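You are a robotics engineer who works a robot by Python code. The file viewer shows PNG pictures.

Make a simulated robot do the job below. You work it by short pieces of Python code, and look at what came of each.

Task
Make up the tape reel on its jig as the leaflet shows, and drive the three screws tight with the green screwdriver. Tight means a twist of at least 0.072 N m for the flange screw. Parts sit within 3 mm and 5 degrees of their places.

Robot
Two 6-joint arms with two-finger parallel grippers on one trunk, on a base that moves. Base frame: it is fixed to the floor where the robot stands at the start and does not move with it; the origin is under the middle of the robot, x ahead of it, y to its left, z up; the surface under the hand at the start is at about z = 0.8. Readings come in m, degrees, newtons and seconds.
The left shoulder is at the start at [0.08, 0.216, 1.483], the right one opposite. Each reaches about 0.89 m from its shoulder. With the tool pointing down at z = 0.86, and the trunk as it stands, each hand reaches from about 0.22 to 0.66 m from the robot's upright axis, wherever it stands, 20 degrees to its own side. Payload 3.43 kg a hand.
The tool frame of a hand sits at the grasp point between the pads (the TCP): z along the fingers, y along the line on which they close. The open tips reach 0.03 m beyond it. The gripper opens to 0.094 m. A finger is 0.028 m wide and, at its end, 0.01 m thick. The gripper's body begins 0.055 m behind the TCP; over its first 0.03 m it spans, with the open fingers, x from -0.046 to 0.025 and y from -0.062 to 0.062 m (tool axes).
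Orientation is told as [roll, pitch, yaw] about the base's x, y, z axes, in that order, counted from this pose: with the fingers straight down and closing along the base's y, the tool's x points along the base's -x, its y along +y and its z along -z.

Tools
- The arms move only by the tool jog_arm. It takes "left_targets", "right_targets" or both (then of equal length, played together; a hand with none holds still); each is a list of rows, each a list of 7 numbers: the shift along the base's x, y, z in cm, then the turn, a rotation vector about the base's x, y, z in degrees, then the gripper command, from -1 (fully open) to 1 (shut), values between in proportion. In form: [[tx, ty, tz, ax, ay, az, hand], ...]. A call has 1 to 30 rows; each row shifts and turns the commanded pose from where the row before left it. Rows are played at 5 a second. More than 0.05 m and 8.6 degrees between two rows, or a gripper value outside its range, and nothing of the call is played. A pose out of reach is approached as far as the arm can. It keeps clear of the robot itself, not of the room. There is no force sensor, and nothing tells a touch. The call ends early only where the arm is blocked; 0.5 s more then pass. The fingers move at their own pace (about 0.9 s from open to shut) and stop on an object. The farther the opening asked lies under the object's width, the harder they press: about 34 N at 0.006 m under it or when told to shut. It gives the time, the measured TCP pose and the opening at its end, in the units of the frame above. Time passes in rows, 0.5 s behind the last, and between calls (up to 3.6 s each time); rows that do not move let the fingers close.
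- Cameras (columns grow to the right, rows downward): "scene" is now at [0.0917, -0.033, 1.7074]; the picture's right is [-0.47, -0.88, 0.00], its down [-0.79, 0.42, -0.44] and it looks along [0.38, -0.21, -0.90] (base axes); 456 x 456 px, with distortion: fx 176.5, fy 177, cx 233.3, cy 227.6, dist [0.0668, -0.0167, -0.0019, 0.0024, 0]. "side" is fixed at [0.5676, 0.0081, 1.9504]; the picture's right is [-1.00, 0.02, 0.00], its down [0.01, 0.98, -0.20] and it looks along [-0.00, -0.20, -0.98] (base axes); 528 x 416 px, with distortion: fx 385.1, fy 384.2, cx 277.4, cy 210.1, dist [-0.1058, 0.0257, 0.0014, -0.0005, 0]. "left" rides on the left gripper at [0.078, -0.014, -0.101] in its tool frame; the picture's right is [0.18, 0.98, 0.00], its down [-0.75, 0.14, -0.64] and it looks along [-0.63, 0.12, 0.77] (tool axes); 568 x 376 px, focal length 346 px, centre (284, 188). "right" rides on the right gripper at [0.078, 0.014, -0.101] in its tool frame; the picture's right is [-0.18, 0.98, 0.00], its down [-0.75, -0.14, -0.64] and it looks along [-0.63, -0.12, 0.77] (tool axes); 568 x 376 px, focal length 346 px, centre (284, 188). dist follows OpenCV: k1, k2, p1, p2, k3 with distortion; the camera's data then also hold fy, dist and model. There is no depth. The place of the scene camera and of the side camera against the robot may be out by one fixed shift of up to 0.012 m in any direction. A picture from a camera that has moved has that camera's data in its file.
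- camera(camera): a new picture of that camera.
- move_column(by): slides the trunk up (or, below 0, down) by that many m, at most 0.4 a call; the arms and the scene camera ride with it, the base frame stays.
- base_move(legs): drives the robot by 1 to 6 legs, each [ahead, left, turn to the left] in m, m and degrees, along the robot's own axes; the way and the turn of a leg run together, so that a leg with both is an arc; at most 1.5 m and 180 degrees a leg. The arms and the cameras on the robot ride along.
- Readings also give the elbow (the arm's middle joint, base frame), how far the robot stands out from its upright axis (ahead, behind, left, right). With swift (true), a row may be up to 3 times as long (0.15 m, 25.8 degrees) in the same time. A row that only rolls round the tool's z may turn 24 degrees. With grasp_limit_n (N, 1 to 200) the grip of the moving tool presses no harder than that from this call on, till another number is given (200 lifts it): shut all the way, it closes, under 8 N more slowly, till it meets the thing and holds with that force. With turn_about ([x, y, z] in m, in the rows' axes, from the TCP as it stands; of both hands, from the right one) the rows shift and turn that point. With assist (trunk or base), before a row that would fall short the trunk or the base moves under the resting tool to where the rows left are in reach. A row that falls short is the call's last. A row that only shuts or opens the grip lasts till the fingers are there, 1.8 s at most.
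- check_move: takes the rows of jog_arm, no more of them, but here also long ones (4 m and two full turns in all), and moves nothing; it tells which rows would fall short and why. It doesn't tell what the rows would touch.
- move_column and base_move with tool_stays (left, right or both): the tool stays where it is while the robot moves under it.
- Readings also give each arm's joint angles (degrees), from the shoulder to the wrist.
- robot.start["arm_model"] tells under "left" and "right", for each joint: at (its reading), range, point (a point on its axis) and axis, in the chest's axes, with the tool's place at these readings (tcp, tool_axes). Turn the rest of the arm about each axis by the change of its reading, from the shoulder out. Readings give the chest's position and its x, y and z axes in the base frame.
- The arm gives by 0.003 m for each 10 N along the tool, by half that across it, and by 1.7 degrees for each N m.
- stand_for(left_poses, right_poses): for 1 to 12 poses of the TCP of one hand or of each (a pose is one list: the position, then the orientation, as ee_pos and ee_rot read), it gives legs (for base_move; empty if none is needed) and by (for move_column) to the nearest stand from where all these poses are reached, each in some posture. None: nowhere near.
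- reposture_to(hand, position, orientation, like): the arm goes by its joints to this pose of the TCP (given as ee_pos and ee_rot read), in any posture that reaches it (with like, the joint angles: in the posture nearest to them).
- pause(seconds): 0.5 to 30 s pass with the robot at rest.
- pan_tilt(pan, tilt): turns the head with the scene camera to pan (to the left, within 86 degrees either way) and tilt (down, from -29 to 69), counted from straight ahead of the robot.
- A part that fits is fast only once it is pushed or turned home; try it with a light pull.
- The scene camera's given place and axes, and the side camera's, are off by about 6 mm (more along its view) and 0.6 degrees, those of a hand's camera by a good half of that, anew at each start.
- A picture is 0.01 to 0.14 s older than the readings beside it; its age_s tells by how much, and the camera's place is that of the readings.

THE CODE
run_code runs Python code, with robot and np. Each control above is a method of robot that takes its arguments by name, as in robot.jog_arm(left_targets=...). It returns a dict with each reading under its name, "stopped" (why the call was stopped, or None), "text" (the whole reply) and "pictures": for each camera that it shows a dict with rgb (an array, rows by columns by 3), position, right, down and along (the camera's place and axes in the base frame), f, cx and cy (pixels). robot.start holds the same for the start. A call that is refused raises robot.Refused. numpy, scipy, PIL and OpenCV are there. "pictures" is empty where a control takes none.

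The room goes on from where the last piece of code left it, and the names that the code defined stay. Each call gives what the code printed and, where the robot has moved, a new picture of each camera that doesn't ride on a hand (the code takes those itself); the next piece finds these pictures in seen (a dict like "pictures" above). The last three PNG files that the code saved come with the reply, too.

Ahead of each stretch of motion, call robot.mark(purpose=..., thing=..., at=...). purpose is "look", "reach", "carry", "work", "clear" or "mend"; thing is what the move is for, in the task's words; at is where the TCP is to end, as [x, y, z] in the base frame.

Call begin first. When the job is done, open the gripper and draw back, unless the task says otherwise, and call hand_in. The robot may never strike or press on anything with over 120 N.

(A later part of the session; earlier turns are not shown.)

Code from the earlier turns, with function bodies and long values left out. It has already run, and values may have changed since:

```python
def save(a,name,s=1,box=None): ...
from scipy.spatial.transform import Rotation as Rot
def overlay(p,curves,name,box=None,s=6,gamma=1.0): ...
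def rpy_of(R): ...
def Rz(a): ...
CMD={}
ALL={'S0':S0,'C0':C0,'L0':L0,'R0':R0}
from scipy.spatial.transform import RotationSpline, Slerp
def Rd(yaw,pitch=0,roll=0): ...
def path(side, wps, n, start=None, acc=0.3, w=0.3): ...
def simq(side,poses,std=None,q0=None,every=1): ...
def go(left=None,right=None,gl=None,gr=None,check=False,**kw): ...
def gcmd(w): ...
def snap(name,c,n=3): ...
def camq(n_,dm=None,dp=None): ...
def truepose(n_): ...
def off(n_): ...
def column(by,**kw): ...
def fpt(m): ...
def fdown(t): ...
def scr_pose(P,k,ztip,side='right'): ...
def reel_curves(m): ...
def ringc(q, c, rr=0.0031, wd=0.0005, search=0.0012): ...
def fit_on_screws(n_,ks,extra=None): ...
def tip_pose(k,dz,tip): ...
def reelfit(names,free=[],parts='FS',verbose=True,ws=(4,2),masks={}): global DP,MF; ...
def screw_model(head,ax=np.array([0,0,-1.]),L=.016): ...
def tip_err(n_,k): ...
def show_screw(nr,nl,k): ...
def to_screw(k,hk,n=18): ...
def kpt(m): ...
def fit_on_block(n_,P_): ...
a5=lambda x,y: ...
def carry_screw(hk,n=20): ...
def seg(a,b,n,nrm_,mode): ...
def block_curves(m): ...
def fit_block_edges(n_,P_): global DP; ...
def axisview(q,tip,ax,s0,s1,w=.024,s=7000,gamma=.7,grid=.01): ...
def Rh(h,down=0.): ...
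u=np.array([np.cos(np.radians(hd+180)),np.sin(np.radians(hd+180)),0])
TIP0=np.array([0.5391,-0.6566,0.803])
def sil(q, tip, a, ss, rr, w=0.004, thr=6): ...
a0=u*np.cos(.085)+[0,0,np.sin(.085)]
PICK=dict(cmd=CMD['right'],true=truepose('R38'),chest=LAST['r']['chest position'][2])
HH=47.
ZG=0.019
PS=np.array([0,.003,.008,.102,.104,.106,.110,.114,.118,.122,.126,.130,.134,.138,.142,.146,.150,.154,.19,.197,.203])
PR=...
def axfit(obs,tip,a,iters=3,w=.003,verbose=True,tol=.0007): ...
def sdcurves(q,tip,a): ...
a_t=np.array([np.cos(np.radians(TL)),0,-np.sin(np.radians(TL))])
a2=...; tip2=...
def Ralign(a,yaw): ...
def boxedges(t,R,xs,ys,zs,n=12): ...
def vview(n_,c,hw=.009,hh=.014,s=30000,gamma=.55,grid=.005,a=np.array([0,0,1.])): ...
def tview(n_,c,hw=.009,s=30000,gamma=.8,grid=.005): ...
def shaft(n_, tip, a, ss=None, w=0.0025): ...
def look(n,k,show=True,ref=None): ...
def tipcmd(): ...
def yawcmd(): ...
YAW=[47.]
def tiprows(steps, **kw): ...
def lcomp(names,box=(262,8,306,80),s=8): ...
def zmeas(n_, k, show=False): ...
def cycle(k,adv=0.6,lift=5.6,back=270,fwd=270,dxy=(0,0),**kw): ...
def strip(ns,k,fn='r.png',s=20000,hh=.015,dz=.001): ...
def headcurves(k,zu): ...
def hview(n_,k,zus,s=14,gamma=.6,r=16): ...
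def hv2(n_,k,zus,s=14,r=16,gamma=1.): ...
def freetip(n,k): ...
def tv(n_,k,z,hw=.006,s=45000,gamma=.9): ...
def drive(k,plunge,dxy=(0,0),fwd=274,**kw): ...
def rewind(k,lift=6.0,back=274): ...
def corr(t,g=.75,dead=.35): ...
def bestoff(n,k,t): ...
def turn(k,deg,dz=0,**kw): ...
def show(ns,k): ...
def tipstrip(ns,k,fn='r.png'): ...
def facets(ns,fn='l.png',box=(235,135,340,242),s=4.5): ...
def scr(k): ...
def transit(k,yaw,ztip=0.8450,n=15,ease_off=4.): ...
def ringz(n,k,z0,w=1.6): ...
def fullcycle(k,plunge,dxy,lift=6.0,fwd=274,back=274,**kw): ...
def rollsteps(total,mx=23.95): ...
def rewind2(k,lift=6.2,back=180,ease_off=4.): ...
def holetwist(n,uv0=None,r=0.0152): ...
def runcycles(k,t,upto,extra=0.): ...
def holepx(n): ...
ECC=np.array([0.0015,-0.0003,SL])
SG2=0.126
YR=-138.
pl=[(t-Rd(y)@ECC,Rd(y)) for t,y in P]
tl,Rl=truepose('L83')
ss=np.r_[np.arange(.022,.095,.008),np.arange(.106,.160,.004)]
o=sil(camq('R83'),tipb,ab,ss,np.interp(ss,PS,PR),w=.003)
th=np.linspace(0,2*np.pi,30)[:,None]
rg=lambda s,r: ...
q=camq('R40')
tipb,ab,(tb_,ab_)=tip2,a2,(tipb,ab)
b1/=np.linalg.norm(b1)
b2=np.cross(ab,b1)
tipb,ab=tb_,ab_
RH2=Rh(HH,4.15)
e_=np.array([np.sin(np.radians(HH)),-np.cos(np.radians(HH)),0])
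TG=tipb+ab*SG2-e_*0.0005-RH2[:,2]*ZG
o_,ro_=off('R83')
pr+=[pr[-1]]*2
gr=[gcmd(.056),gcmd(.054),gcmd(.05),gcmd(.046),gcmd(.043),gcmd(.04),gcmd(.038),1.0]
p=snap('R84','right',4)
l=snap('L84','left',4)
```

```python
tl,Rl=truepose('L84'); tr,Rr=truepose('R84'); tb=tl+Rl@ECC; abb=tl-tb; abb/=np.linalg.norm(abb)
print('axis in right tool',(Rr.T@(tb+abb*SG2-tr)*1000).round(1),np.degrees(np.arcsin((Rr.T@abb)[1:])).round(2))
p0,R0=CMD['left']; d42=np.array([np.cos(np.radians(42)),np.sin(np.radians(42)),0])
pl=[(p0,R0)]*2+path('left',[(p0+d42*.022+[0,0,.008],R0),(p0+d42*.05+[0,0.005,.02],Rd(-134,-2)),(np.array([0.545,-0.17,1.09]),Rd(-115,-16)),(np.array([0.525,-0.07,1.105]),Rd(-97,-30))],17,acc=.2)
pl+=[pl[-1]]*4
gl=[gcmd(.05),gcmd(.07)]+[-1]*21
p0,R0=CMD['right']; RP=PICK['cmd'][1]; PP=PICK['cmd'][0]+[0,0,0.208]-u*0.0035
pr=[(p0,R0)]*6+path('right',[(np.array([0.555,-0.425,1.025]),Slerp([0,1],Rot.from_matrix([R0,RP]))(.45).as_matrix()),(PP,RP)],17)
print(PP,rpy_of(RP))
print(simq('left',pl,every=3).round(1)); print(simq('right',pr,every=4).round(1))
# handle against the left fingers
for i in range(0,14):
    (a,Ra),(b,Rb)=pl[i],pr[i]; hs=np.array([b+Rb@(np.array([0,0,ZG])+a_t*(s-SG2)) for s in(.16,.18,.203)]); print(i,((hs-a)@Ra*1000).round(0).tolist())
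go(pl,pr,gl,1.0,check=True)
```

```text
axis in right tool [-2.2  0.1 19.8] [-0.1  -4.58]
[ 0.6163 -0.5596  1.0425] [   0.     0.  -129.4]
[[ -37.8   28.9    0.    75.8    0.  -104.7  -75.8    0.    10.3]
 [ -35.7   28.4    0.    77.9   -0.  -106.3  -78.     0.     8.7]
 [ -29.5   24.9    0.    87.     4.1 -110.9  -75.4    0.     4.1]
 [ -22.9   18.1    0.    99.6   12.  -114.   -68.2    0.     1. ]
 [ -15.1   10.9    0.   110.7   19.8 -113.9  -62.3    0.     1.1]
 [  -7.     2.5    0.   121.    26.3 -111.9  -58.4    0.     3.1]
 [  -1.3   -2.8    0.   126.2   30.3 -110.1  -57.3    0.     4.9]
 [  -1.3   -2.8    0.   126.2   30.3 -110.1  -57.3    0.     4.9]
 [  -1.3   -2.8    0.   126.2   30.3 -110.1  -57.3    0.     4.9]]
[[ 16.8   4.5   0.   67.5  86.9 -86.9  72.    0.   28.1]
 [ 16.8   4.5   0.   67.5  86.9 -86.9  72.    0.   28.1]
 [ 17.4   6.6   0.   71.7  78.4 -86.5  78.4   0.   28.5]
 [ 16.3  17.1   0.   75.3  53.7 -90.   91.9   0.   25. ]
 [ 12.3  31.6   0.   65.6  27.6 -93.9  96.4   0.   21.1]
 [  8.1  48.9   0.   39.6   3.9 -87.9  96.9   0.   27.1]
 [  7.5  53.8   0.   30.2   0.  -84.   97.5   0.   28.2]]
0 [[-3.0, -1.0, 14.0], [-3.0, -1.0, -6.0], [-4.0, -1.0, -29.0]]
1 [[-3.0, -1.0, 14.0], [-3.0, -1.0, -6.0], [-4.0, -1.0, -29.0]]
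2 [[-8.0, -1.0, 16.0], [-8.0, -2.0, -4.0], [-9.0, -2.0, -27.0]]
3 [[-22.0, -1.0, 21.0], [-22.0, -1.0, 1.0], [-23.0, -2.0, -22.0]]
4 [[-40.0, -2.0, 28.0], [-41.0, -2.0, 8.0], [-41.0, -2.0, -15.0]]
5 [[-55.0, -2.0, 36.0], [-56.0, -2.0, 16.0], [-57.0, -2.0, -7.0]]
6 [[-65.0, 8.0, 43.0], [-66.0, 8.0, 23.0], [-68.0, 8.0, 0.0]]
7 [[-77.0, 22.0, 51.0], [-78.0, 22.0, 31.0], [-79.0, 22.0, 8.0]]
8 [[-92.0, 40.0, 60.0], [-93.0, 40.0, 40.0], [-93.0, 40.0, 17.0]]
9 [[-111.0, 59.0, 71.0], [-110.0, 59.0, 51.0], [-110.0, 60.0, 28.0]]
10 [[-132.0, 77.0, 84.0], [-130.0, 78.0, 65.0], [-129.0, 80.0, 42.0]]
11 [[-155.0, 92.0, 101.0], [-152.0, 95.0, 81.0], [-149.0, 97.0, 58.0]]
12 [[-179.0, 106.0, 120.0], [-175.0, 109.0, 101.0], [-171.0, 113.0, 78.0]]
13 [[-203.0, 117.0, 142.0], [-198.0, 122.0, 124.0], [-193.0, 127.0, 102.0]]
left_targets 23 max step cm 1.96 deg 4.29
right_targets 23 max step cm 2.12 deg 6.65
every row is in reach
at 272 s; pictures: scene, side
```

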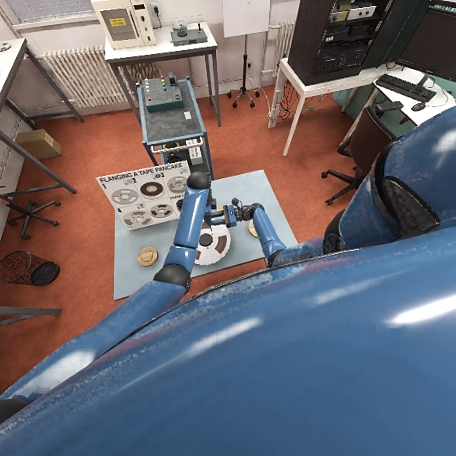

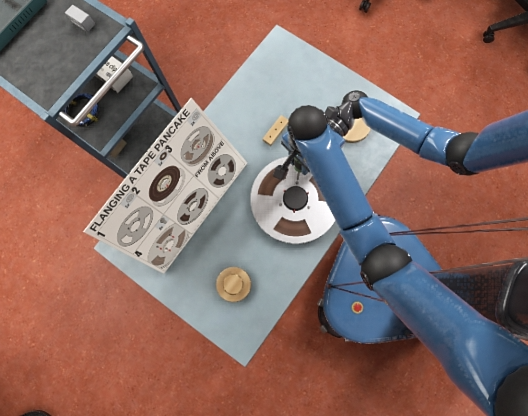

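```python
p0,R0=CMD['left']
pl=[(p0,R0)]*2+path('left',[(p0+d42*.022+[0,0,.008],R0),(p0+d42*.05+[0,0.005,.018],Rd(-134,-3)),(np.array([0.545,-0.17,1.082]),Rd(-113,-20)),(np.array([0.525,-0.07,1.105]),Rd(-96,-34))],17,acc=.2)
pl+=[pl[-1]]*4
print(simq('left',pl)[:,-1].min())
robot.mark(purpose='carry',thing='green screwdriver',at=[float(PP[0])+.003,float(PP[1])+.001,0.833])
r=go(pl,pr,gl,1.0)
p=snap('R85','right',4); l=snap('L85','left',4)
save(l['rgb'],'l.png',2); save(p['rgb'],'r.png',2)
print(off('R85'),truepose('R85')[0],truepose('R39')[0])
```

```text
3.6828794361217376
t 277.3 stopped None
  left [0.5273, -0.0695, 1.1044] [0.1, -33.7, -96.2] open 0.0939 [0.8, -3.9, 0.0, 125.8, 33.7, -107.4, -58.1]  read-cmd mm [ 2.3  0.5 -0.6] deg [ 0.29 -0.11 -0.14]
  right [0.6208, -0.5567, 1.0392] [0.1, 0.3, -129.5] open 0.0295 [7.2, 55.2, 0.0, 26.7, 0.2, -81.9, 97.9]  read-cmd mm [ 4.5  2.9 -3.3] deg [ 0.17 -0.27 -0.1 ]
  base [0.1011, 0.0029, -24.4] chest [0.1025, 0.0002, 1.5025]
(array([ 4.9737,  2.0709, -2.9522]), array([ 0.1623, -0.1799, -0.1483])) [ 0.6212 -0.5576  1.0396] [ 0.6226 -0.5563  1.0396]
at 277 s; pictures: scene, side, l.png, r.png
```

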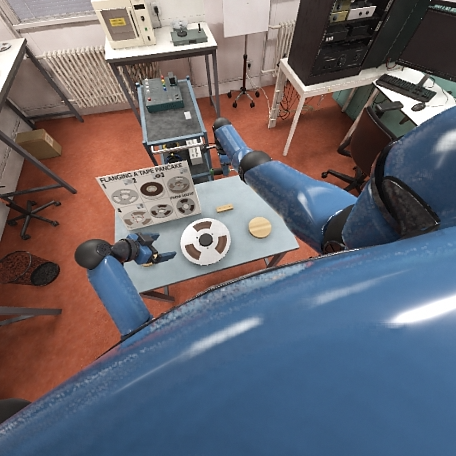

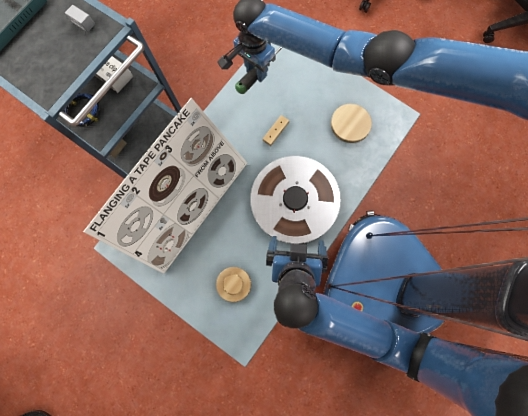

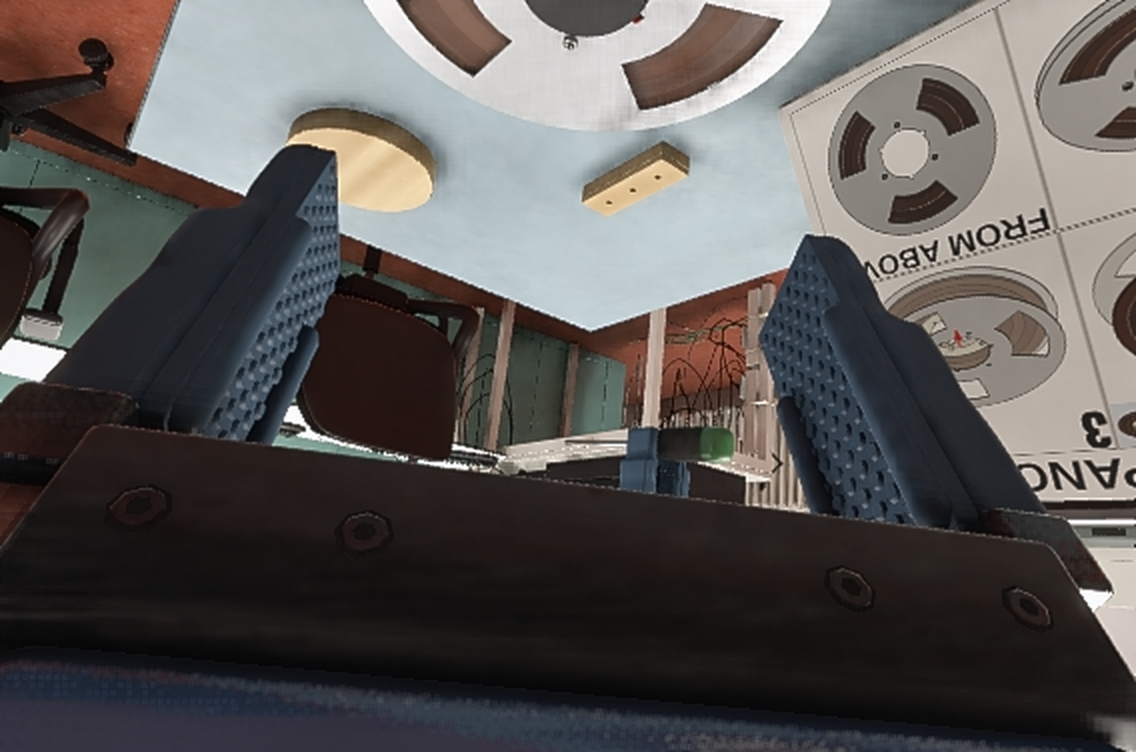

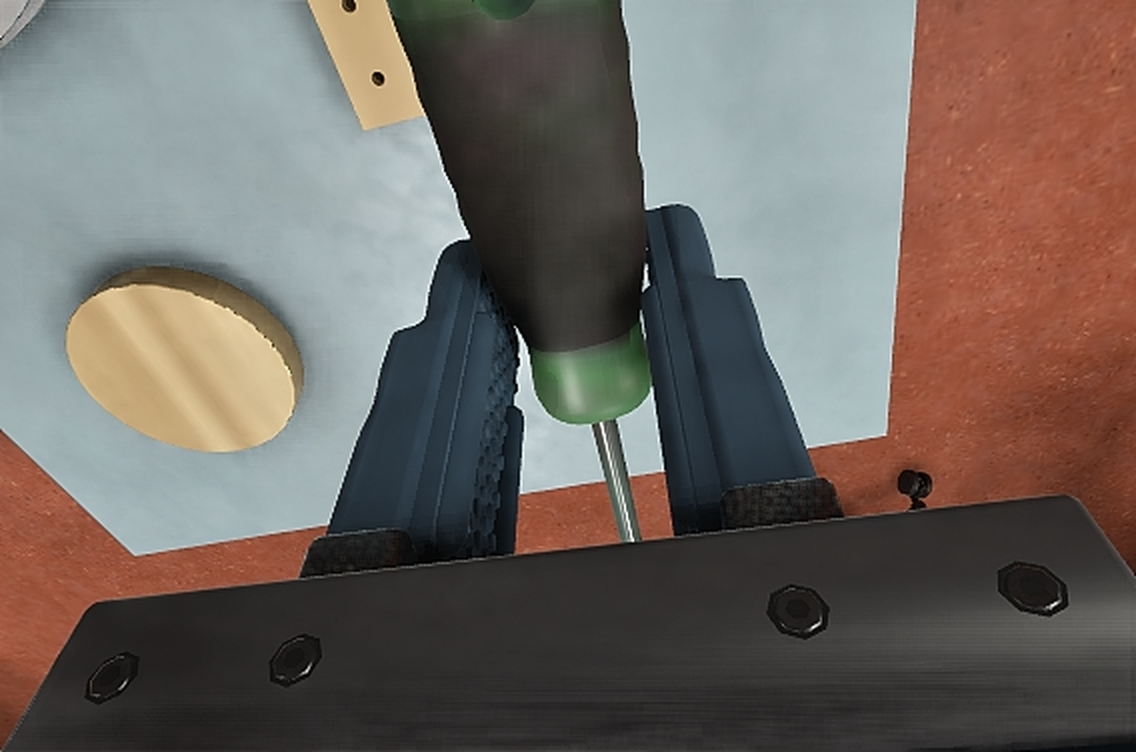

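```python
r=column(-0.2045)
p=snap('R86','right',4); l=snap('L86','left',8)
save(l['rgb'],'l.png',2); save(p['rgb'],'r.png',2)
print(truepose('R86')[0],PICK['true'][0])
```

```text
t 280.4 stopped None
  left [0.5268, -0.0707, 0.9001] [0.1, -33.7, -96.2] open 0.0939 [0.9, -3.9, 0.0, 125.8, 33.8, -107.4, -58.2]  read-cmd mm [ 1.8 -0.7 -0.4] deg [ 0.29 -0.11 -0.14]
  right [0.6191, -0.5581, 0.8362] [0.1, 0.4, -129.5] open 0.0295 [7.2, 55.0, 0.0, 27.1, 0.3, -82.1, 97.9]  read-cmd mm [ 2.8  1.5 -1.8] deg [ 0.25 -0.33 -0.1 ]
  base [0.1011, 0.0029, -24.4] chest [0.1005, -0.0003, 1.2985]
[ 0.6198 -0.5575  0.8354] [ 0.6213 -0.5568  0.8329]
at 280 s; pictures: scene, side, l.png, r.png
```

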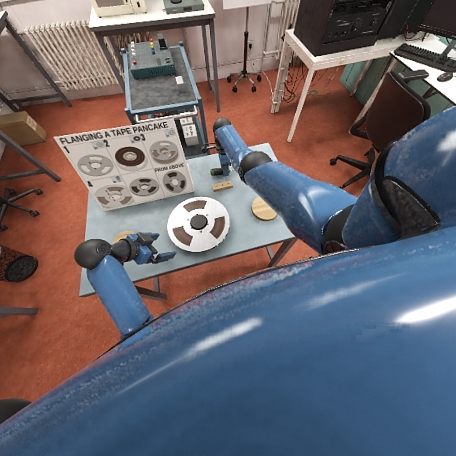

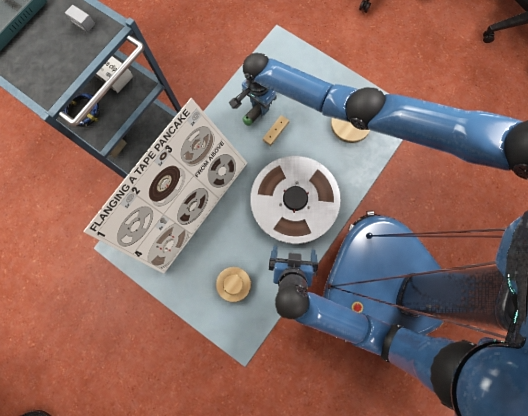

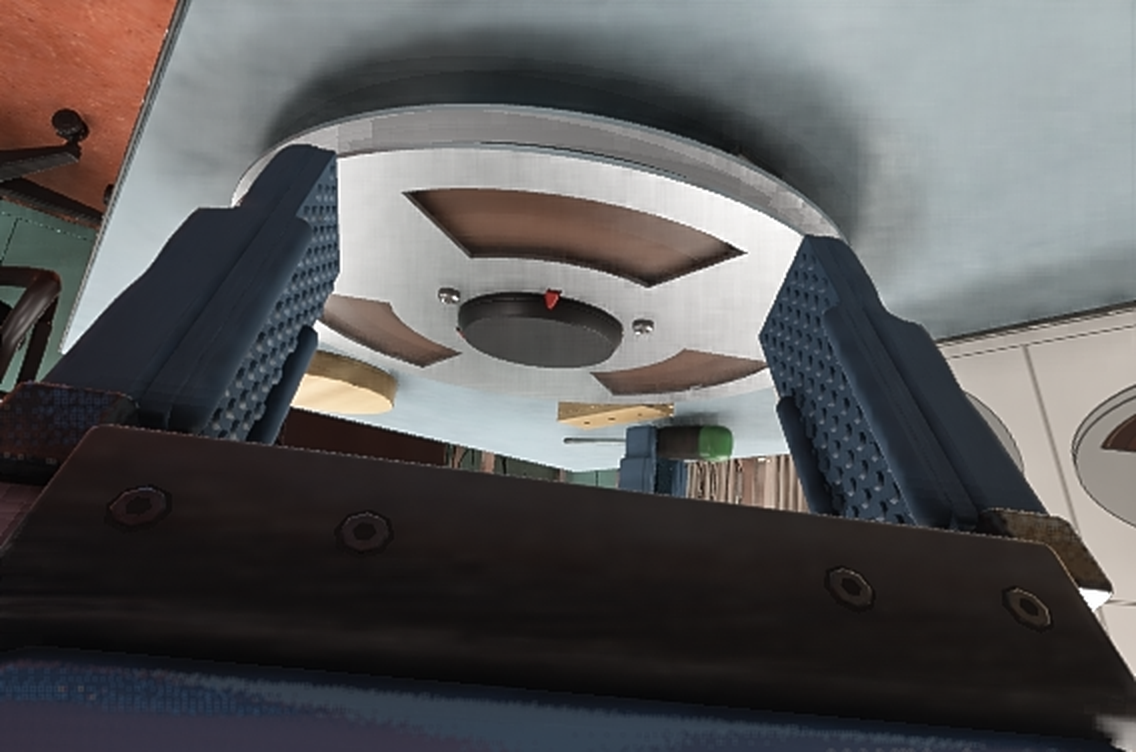

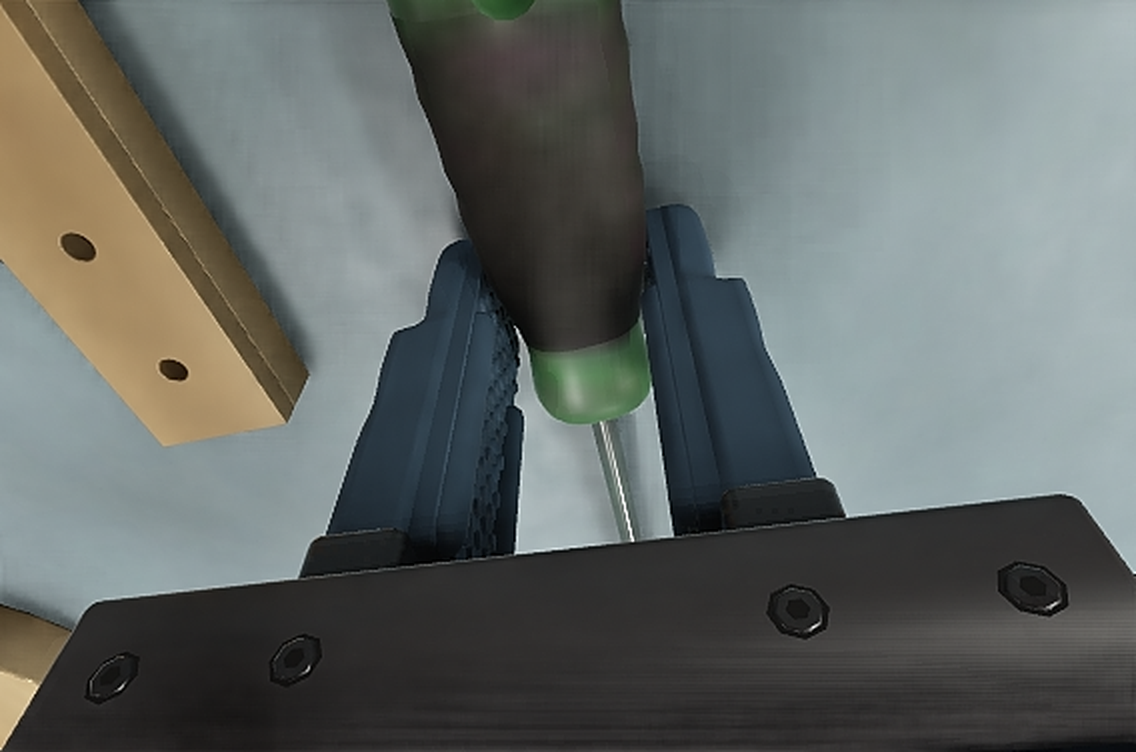

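```python
reelfit(['L86'],parts='F',ws=(5,3,2))
save(np.vstack([hv2('L86','B',[None,.8333,.8343]),hv2('L86','A',[None,.8333,.8343])]),'l.png')
save(np.vstack([hview('R82','C',[None,.8333,.8343]),hview('R82','B',[None,.8333,.8343])]),'r.png')
```

```text
L86F:102/0.16  

L86 [-0.52  0.05  0.9 ] [0.04 0.07 0.01]
at 280 s; pictures: l.png, t.png, r.png
```

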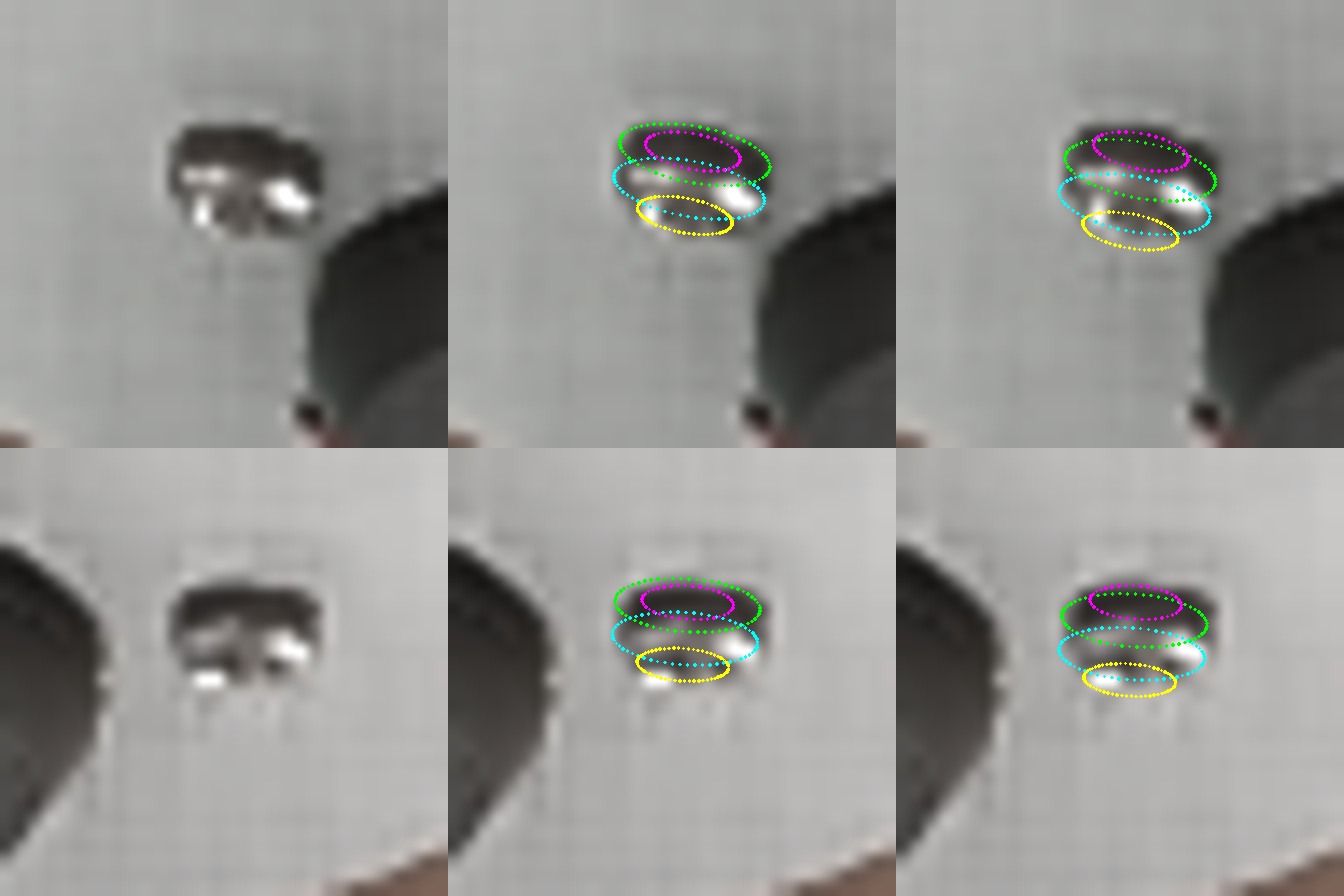

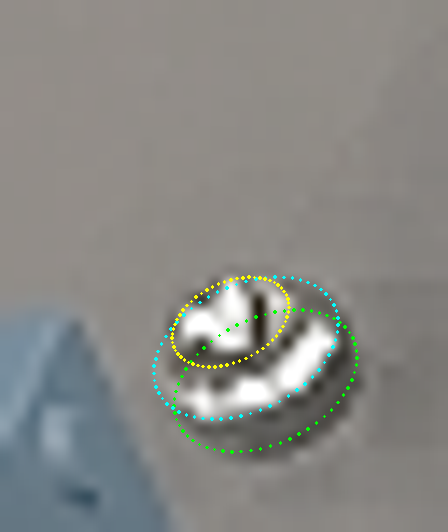

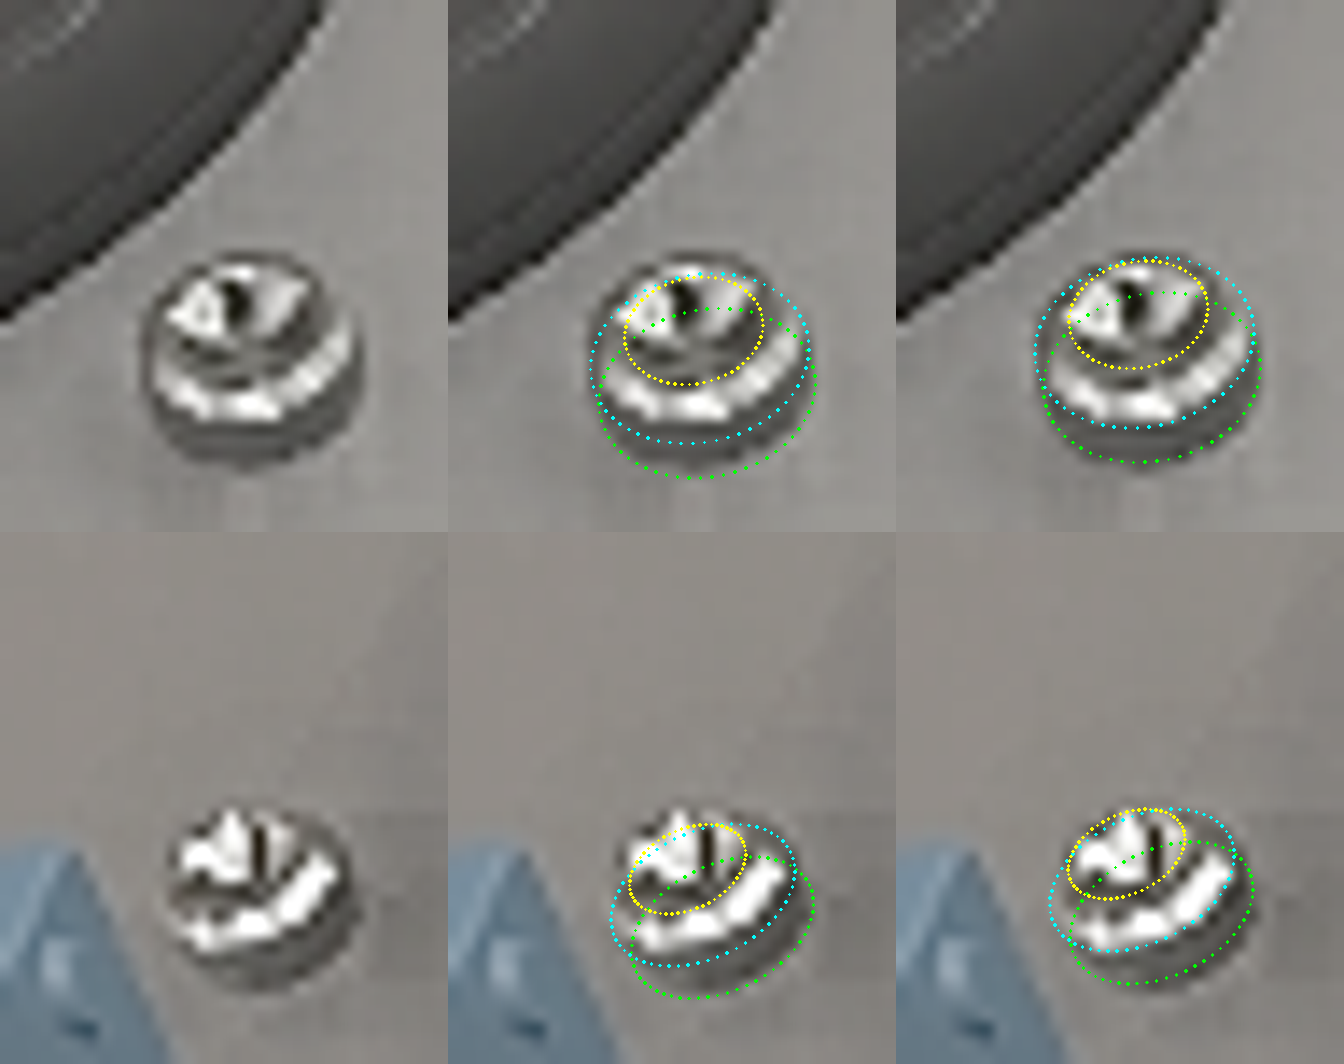

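```python
p0,R0=CMD['right']; p1=p0+[0,0,-0.0027]
r=go(right=[((p0+p1)/2,R0),(p1,R0),(p1,R0),(p1,R0),(p1,R0)],gr=[1.0,1.0,1.0,gcmd(.036),gcmd(.052)])
p=snap('R87','right',3); save(p['rgb'],'r.png',2)
```

```text
t 282.3 stopped None
  left [0.5267, -0.0704, 0.9005] [0.1, -33.7, -96.2] open 0.0939 [0.9, -3.9, 0.0, 125.8, 33.7, -107.4, -58.2]  read-cmd mm [ 1.7 -0.4  0. ] deg [ 0.29 -0.11 -0.14]
  right [0.6214, -0.5576, 0.8327] [0.1, 0.2, -129.5] open 0.0517 [7.2, 55.9, 0.0, 24.8, 0.1, -80.6, 98.0]  read-cmd mm [ 5.1  2.  -2.6] deg [ 0.09 -0.2  -0.1 ]
  base [0.1011, 0.0029, -24.4] chest [0.1008, -0.0004, 1.2984]
at 282 s; pictures: scene, side, r.png
```

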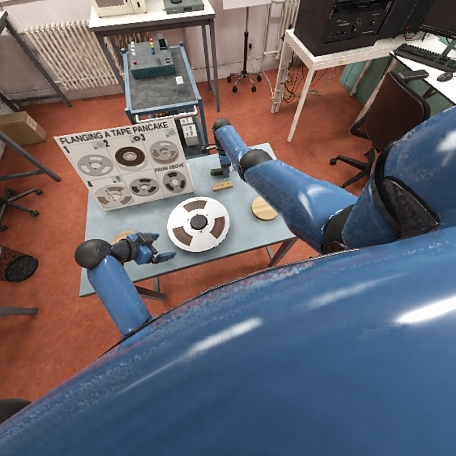

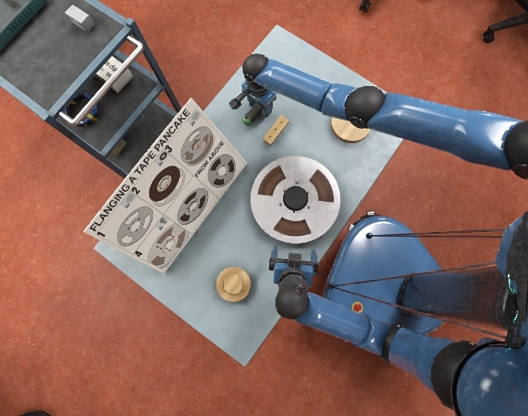

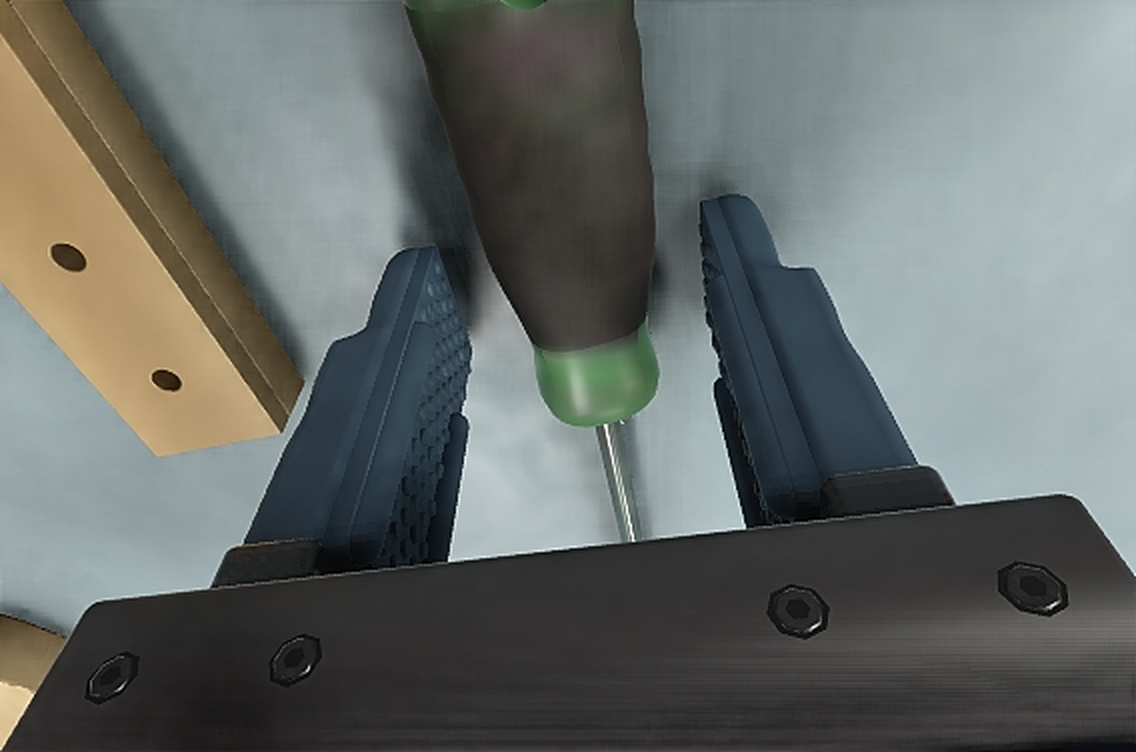

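```python
robot.mark(purpose='clear',thing='green screwdriver',at=[0.621,-0.557,0.983])
r=column(0.15)
p=snap('R88','right',4); l=snap('L88','left',4); d_=snap('D88','side',4)
q=camq('R88'); print('tip check'); overlay(q,sdcurves(q,TIP0,a0),'r.png',(130,0,430,260),3.5,.8)
reelfit(['L88'],parts='F',ws=(5,3,2))
a=np.hstack([ALL['D17']['rgb'][20:370,75:425],d_['rgb'][20:370,75:425]]); save(a,'s.png',2.2)
save(l['rgb'],'l.png',2)
```

```text
t 284.7 stopped None
  left [0.5274, -0.0693, 1.0486] [0.1, -33.7, -96.2] open 0.0939 [0.8, -3.9, 0.0, 125.7, 33.7, -107.3, -58.2]  read-cmd mm [ 2.4  0.7 -1.9] deg [ 0.29 -0.11 -0.14]
  right [0.6214, -0.5574, 0.9826] [0.0, 0.2, -129.5] open 0.0517 [7.1, 55.5, 0.0, 25.7, 0.1, -81.2, 98.0]  read-cmd mm [ 5.1  2.2 -2.7] deg [ 0.15 -0.13 -0.1 ]
  base [0.101, 0.0029, -24.4] chest [0.1018, 0.001, 1.4474]
tip check
L88F:124/0.14  

L88 [-0.88 -0.21  0.41] [-0.02  0.16  0.1 ]
at 285 s; pictures: scene, side, r.png, s.png, l.png
```

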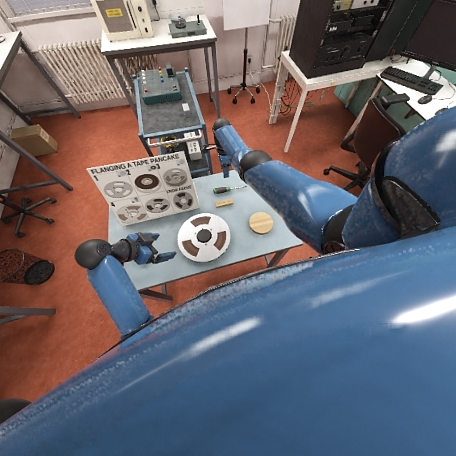

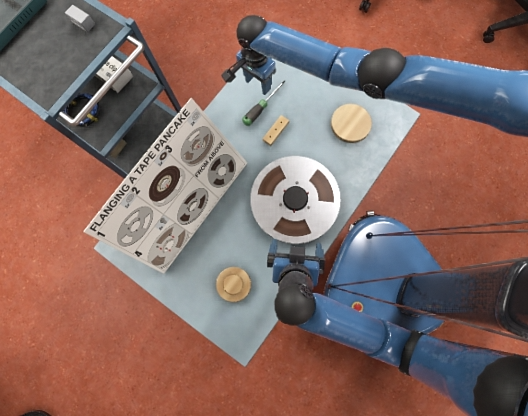

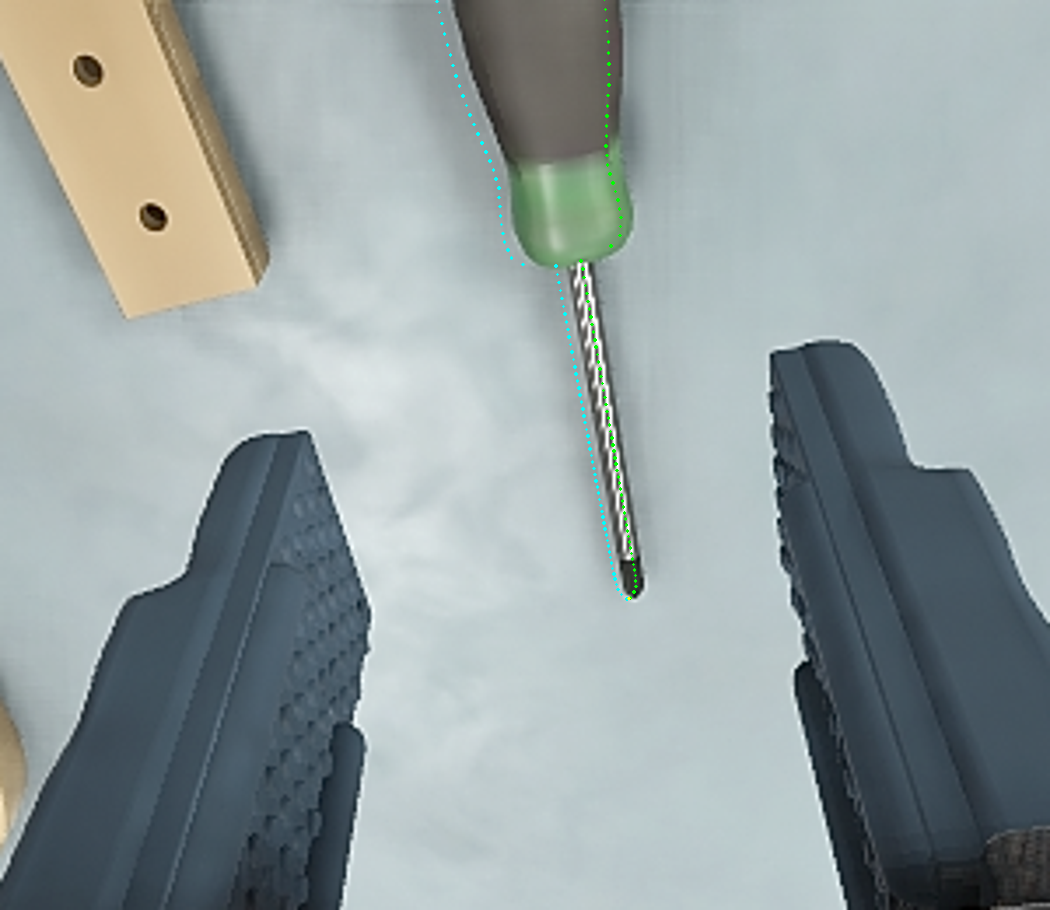

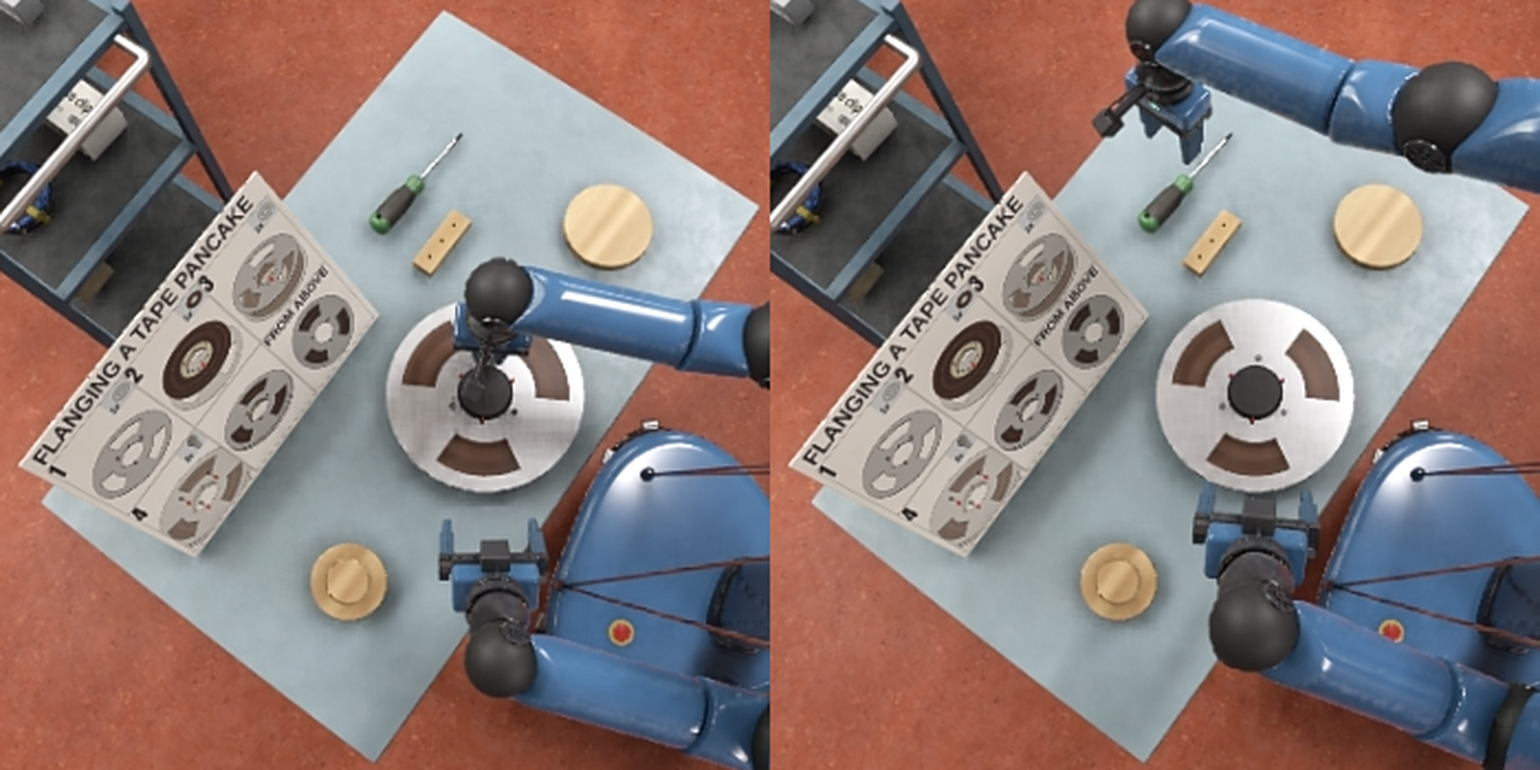

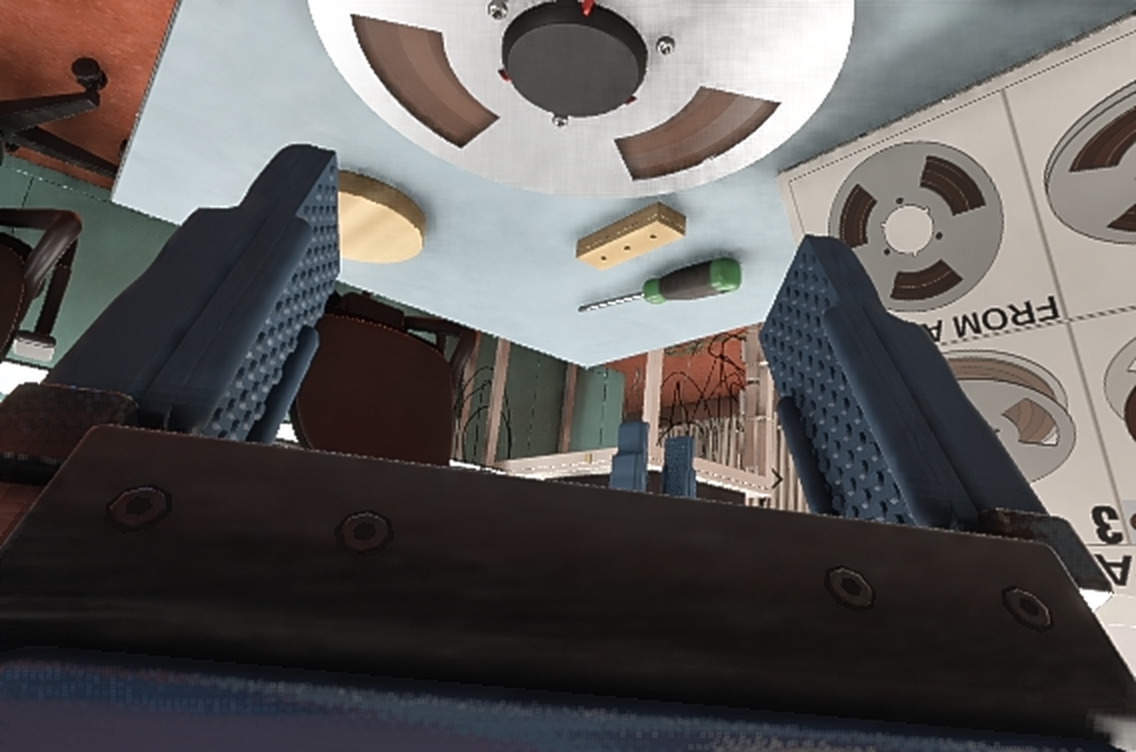

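Request:
hand_in()

```text
Handed in.
```

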